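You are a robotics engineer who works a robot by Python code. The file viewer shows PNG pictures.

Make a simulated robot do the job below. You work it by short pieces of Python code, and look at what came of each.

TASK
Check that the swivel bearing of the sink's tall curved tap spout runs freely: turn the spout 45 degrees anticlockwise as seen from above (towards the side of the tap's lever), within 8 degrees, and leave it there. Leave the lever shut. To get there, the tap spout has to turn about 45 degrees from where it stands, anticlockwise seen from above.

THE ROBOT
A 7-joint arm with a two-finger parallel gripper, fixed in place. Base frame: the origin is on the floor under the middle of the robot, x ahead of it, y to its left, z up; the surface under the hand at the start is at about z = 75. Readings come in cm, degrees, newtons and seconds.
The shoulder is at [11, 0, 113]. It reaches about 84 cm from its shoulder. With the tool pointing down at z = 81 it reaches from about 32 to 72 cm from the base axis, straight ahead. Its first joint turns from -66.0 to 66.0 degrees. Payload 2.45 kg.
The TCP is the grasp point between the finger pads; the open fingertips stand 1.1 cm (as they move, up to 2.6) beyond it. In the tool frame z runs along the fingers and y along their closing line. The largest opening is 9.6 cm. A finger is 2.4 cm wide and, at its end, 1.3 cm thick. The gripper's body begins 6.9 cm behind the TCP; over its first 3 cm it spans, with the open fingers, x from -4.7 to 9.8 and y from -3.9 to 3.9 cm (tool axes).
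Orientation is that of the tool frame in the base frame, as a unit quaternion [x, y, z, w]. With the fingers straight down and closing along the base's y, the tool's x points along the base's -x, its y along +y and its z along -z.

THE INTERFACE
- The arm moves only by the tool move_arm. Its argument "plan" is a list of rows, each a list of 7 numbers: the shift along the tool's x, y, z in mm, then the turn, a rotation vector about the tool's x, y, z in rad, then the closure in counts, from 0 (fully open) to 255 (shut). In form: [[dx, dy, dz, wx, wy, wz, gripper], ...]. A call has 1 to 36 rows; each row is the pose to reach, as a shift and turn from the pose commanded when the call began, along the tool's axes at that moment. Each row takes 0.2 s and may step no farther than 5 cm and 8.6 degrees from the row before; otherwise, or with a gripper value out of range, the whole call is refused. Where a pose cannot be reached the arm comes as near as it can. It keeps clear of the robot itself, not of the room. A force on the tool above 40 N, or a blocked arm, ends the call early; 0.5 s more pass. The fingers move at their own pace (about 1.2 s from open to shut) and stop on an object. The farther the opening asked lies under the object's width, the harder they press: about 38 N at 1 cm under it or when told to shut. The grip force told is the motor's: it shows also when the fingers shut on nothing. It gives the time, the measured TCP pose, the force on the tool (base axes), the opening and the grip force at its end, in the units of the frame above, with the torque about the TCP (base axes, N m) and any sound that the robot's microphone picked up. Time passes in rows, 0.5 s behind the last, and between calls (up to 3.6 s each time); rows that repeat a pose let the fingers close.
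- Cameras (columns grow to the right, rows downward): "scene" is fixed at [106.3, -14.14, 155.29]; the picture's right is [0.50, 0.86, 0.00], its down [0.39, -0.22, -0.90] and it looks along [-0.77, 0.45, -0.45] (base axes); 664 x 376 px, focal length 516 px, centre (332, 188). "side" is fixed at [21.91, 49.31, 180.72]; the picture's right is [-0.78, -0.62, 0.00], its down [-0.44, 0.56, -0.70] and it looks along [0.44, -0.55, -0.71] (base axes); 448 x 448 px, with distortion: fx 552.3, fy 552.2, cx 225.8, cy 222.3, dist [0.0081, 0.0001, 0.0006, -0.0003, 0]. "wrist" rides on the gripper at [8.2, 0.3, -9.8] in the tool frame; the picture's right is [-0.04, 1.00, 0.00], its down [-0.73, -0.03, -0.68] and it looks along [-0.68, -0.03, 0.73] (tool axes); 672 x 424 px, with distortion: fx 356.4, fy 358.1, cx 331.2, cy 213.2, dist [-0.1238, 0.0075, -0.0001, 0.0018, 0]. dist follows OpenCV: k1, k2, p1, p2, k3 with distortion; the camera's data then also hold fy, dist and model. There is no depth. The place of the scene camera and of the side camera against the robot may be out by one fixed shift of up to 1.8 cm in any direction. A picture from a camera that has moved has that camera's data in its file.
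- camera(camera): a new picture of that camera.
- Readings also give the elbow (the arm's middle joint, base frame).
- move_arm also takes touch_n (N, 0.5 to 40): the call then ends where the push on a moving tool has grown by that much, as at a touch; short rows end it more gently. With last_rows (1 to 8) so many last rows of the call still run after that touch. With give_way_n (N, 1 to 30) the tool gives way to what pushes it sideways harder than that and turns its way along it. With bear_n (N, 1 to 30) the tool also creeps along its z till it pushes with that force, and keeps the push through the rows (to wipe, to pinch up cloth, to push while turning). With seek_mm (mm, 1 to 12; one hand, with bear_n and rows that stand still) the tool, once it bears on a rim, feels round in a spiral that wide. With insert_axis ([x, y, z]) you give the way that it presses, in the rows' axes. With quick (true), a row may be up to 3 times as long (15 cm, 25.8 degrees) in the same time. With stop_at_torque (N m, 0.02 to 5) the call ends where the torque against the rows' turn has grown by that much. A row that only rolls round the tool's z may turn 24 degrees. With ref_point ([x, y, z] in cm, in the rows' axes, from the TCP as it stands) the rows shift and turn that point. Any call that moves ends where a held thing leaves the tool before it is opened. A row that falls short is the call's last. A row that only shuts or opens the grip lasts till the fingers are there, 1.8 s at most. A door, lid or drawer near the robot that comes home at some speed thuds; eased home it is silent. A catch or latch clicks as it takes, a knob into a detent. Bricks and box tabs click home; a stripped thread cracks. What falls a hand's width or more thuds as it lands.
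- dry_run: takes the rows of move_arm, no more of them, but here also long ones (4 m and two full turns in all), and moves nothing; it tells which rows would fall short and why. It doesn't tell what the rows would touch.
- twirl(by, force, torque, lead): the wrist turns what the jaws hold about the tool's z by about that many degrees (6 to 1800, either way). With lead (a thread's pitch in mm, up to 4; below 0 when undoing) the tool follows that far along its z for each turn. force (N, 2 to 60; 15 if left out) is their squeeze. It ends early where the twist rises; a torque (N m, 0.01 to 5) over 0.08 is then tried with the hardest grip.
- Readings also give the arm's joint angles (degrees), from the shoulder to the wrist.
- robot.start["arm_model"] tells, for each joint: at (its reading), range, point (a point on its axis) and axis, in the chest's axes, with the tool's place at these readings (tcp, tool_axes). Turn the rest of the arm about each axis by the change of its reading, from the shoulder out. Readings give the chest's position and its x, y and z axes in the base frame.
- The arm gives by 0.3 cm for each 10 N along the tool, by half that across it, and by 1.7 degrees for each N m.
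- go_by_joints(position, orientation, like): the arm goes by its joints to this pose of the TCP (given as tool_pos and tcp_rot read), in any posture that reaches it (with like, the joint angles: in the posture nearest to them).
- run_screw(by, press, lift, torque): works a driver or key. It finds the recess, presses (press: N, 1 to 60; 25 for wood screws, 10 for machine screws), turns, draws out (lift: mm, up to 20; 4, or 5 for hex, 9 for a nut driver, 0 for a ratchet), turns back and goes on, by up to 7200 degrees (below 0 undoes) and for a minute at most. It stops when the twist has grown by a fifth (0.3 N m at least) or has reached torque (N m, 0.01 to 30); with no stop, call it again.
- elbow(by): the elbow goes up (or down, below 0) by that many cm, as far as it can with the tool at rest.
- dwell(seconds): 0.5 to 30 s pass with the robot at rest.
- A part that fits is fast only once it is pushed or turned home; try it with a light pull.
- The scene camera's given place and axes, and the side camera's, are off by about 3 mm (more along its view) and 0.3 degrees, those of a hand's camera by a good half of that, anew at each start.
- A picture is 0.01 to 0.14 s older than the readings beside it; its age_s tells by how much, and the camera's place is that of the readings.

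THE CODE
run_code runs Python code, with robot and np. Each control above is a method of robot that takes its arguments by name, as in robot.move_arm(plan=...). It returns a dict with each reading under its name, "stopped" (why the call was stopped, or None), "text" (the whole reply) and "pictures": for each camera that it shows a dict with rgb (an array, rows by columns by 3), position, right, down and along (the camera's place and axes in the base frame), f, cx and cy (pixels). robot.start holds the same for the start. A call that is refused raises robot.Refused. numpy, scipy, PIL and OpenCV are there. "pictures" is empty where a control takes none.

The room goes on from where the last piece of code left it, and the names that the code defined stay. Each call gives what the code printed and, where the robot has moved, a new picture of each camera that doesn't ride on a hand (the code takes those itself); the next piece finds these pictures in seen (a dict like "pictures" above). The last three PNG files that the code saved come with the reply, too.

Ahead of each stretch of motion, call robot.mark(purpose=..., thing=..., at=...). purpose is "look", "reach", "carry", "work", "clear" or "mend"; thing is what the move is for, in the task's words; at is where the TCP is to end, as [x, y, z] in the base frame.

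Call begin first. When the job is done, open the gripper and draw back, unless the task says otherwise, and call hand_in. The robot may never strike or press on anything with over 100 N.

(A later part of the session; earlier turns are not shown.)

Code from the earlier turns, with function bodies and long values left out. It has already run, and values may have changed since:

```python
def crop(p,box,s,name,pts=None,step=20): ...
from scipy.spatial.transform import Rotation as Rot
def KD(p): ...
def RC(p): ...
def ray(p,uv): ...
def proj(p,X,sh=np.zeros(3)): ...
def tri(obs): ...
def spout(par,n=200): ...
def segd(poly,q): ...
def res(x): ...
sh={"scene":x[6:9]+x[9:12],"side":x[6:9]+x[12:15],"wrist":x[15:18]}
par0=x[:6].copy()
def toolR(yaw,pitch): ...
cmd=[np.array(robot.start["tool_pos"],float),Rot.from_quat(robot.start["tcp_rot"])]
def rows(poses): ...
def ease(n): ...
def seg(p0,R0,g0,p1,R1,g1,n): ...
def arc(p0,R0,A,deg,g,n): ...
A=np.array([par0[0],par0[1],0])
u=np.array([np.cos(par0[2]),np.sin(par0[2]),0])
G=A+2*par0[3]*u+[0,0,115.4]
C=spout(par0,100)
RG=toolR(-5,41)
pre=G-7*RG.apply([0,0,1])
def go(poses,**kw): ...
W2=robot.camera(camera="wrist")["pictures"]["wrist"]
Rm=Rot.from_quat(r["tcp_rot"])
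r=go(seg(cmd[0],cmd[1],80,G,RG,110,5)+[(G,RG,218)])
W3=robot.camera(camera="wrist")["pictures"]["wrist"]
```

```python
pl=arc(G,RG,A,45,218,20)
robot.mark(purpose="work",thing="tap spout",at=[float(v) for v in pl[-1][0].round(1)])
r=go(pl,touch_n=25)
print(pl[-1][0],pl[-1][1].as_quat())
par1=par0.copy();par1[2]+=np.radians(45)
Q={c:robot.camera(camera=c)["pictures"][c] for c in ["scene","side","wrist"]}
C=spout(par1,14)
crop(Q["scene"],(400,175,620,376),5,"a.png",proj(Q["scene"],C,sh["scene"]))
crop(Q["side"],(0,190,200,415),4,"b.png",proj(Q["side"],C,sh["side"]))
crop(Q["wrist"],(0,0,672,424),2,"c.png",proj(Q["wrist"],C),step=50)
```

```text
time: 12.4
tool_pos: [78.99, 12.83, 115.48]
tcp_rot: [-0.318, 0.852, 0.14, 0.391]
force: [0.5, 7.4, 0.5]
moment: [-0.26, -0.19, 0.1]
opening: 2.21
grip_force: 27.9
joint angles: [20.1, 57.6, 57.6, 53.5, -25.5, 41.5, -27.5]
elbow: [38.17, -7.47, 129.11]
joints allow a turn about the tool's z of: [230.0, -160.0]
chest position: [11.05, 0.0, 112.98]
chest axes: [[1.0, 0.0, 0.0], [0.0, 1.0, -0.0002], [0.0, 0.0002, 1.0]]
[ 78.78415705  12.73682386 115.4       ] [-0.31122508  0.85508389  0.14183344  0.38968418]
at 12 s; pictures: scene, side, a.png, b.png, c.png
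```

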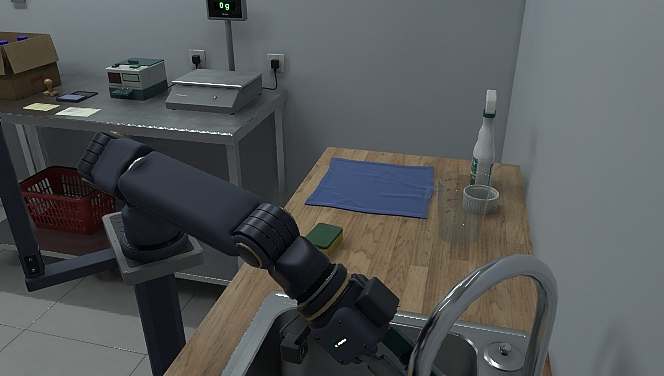

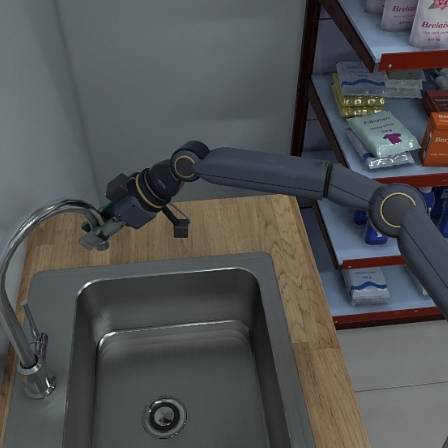

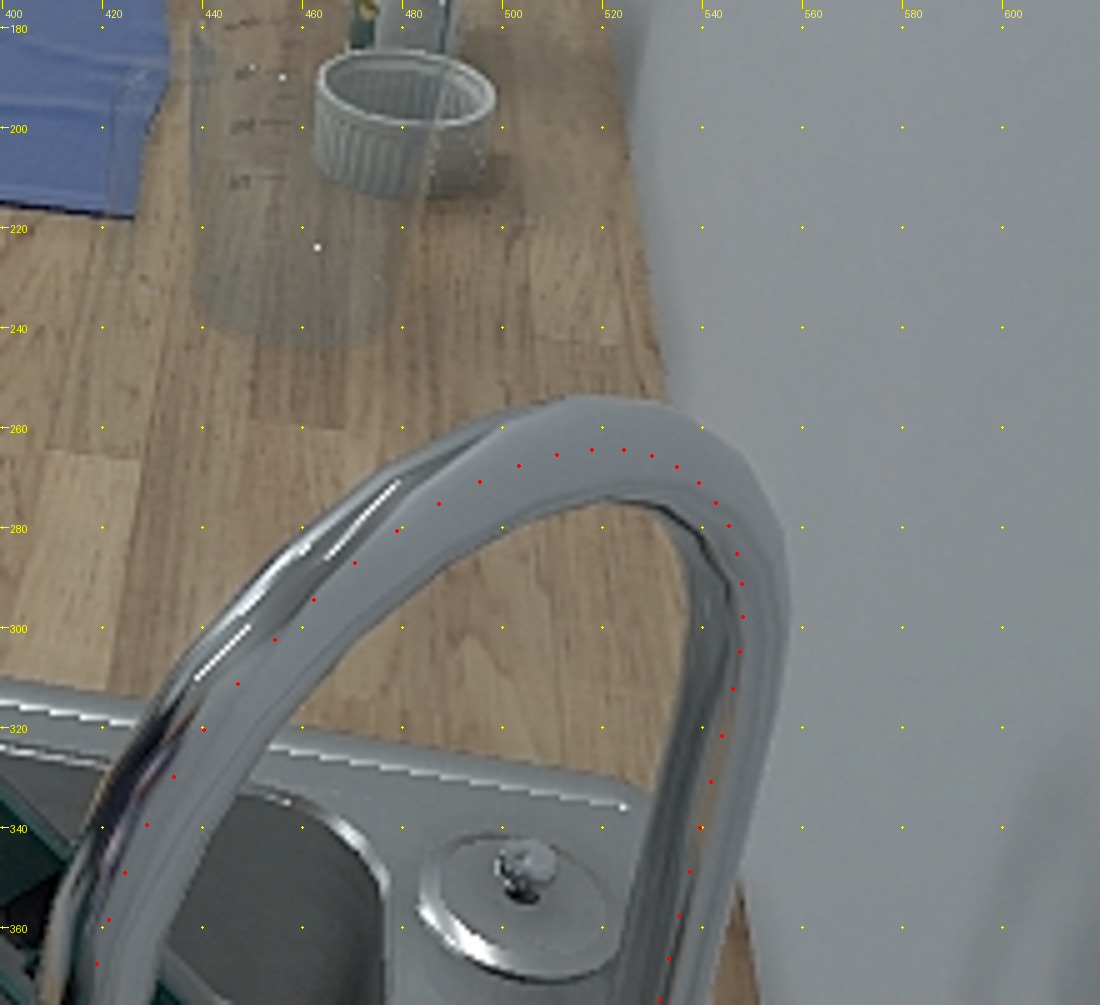

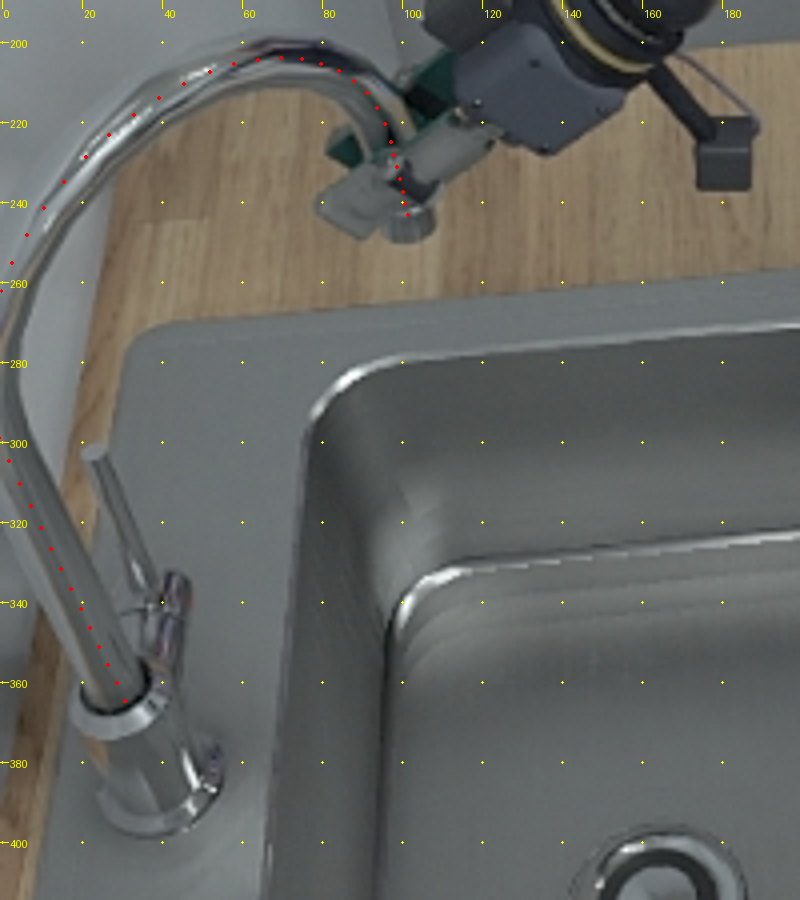

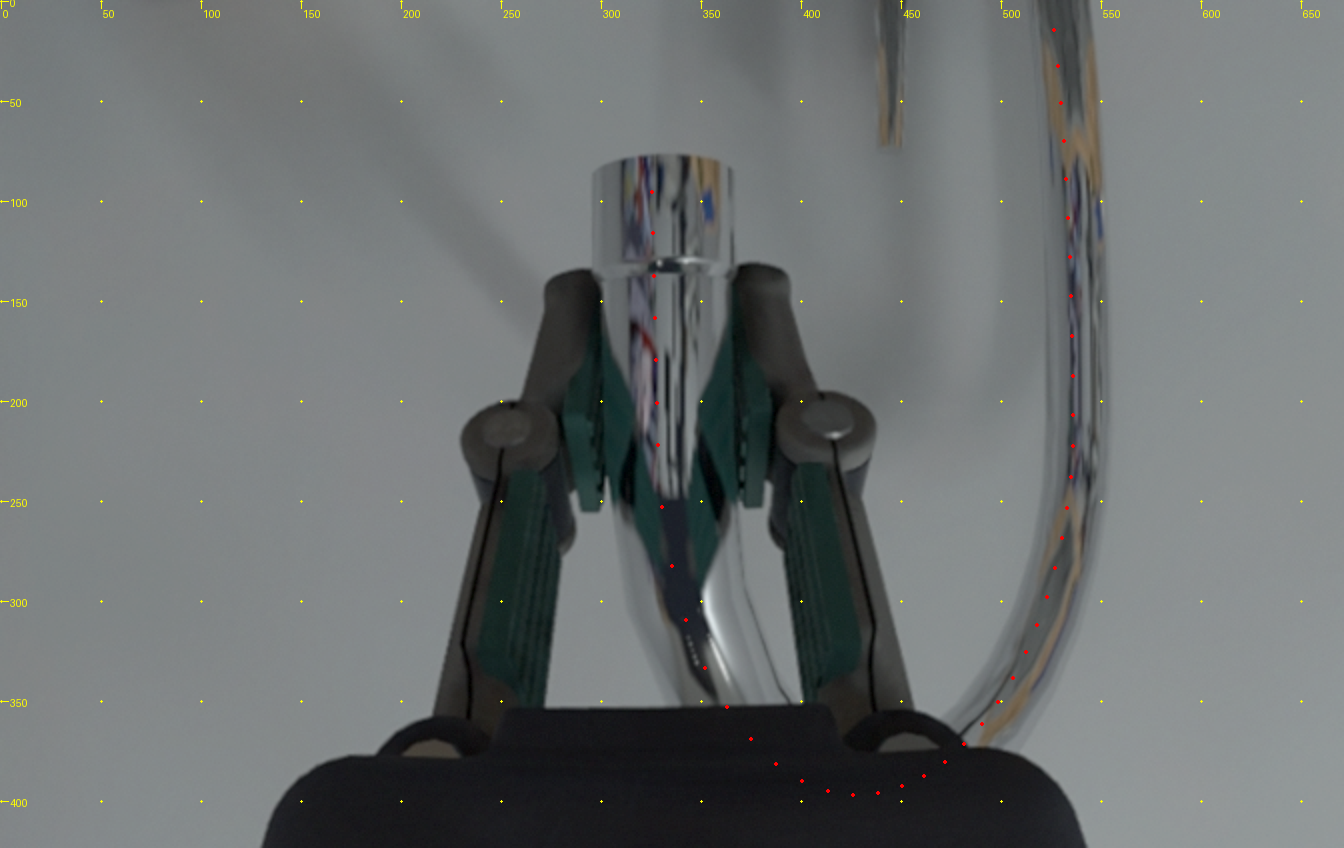

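```python
p0,R0=cmd[0].copy(),cmd[1]
p1=p0-13*R0.apply([0,0,1])
robot.mark(purpose="clear",thing="tap spout",at=[float(v) for v in p1.round(1)])
r=go([(p0,R0,100)]+seg(p0,R0,100,p1,R0,0,7))
Q={c:robot.camera(camera=c)["pictures"][c] for c in ["scene","side","wrist"]}
crop(Q["scene"],(400,175,620,376),5,"a.png",proj(Q["scene"],C,sh["scene"]))
crop(Q["side"],(0,190,200,415),4,"b.png",proj(Q["side"],C,sh["side"]))
crop(Q["wrist"],(0,0,672,424),2,"c.png",proj(Q["wrist"],C),step=50)
```

```text
time: 15.6
tool_pos: [71.47, 6.14, 124.05]
tcp_rot: [-0.311, 0.854, 0.142, 0.391]
force: [0.4, 0.4, 0.9]
moment: [0.0, -0.01, -0.03]
opening: 9.57
grip_force: 0.1
joint angles: [39.4, 43.5, 66.7, 68.6, -17.3, 45.5, -29.5]
elbow: [30.4, -12.73, 135.43]
joints allow a turn about the tool's z of: [230.0, -160.0]
chest position: [11.05, -0.02, 112.98]
chest axes: [[1.0, 0.0, 0.0], [0.0, 1.0, 0.0], [0.0, 0.0, 1.0]]
at 16 s; pictures: scene, side, a.png, b.png, c.png
```

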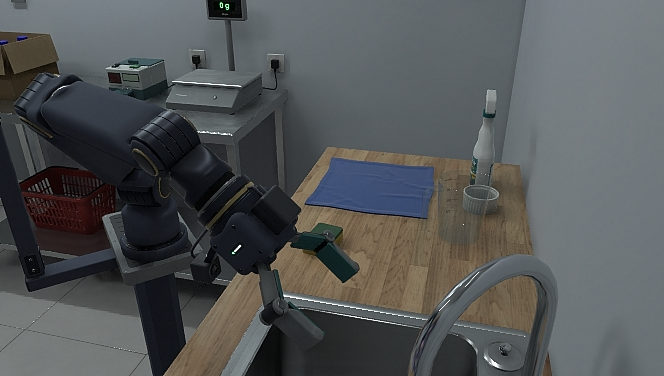

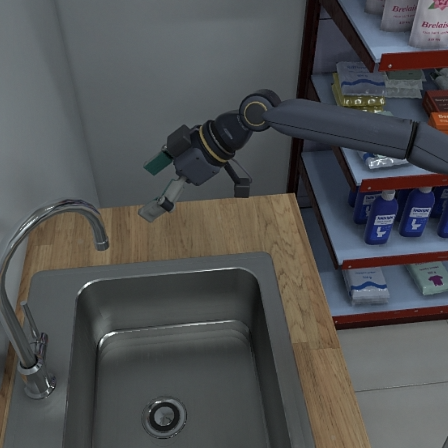

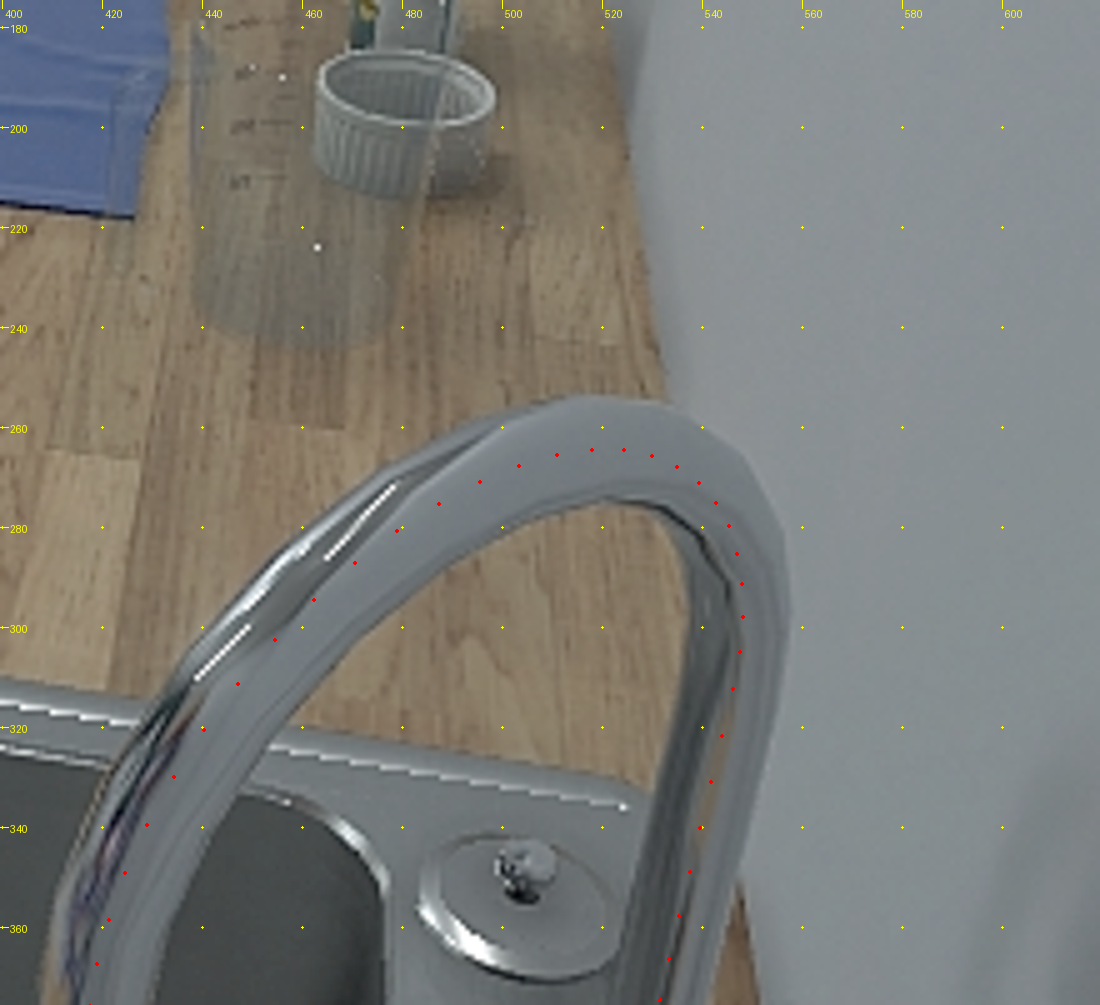

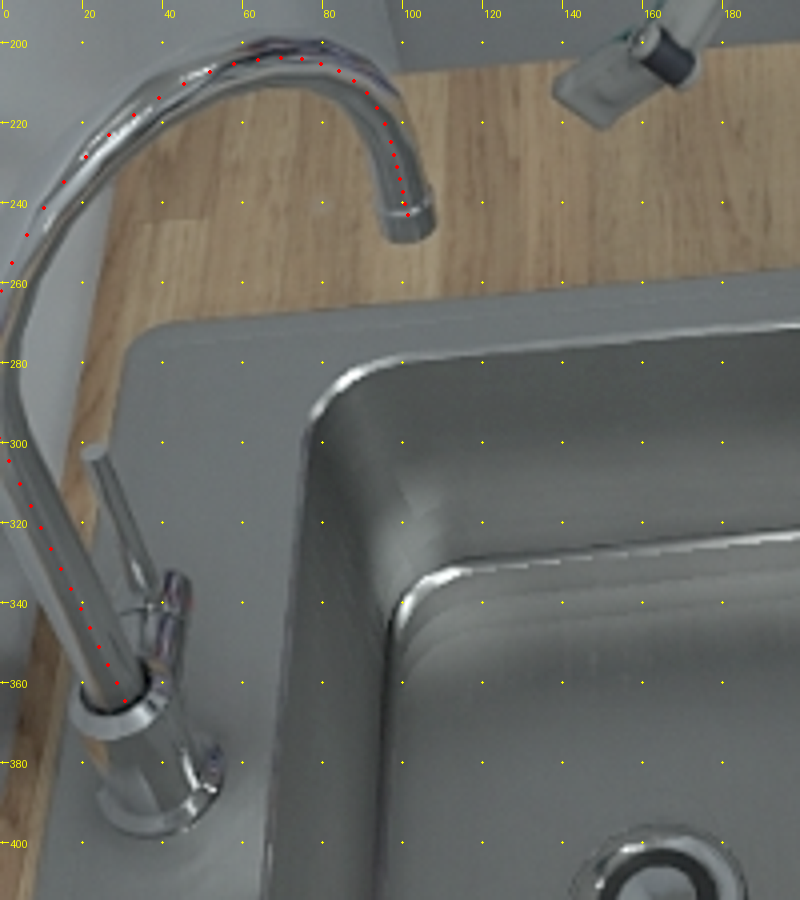

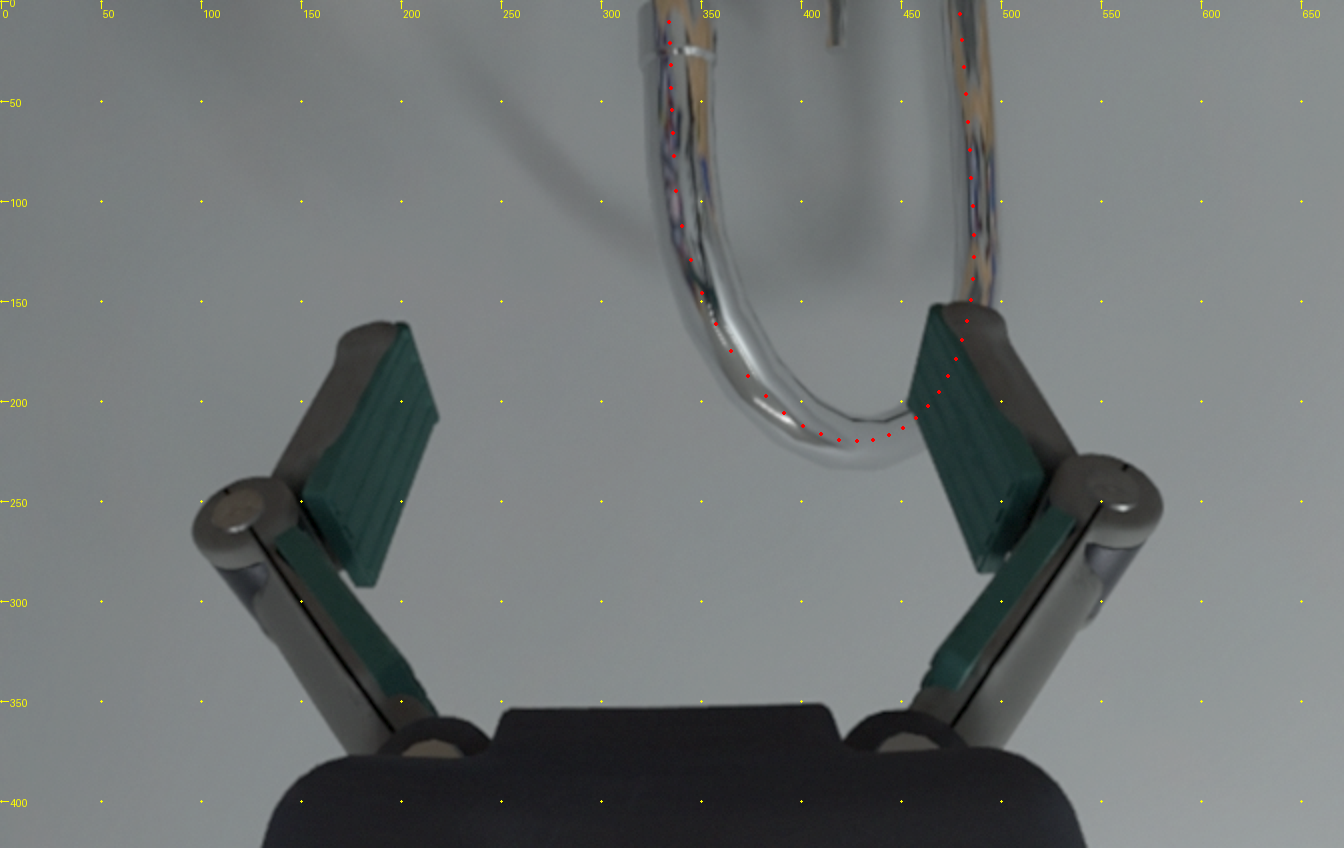

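Request:
hand_in()

```text
Handed in.
```

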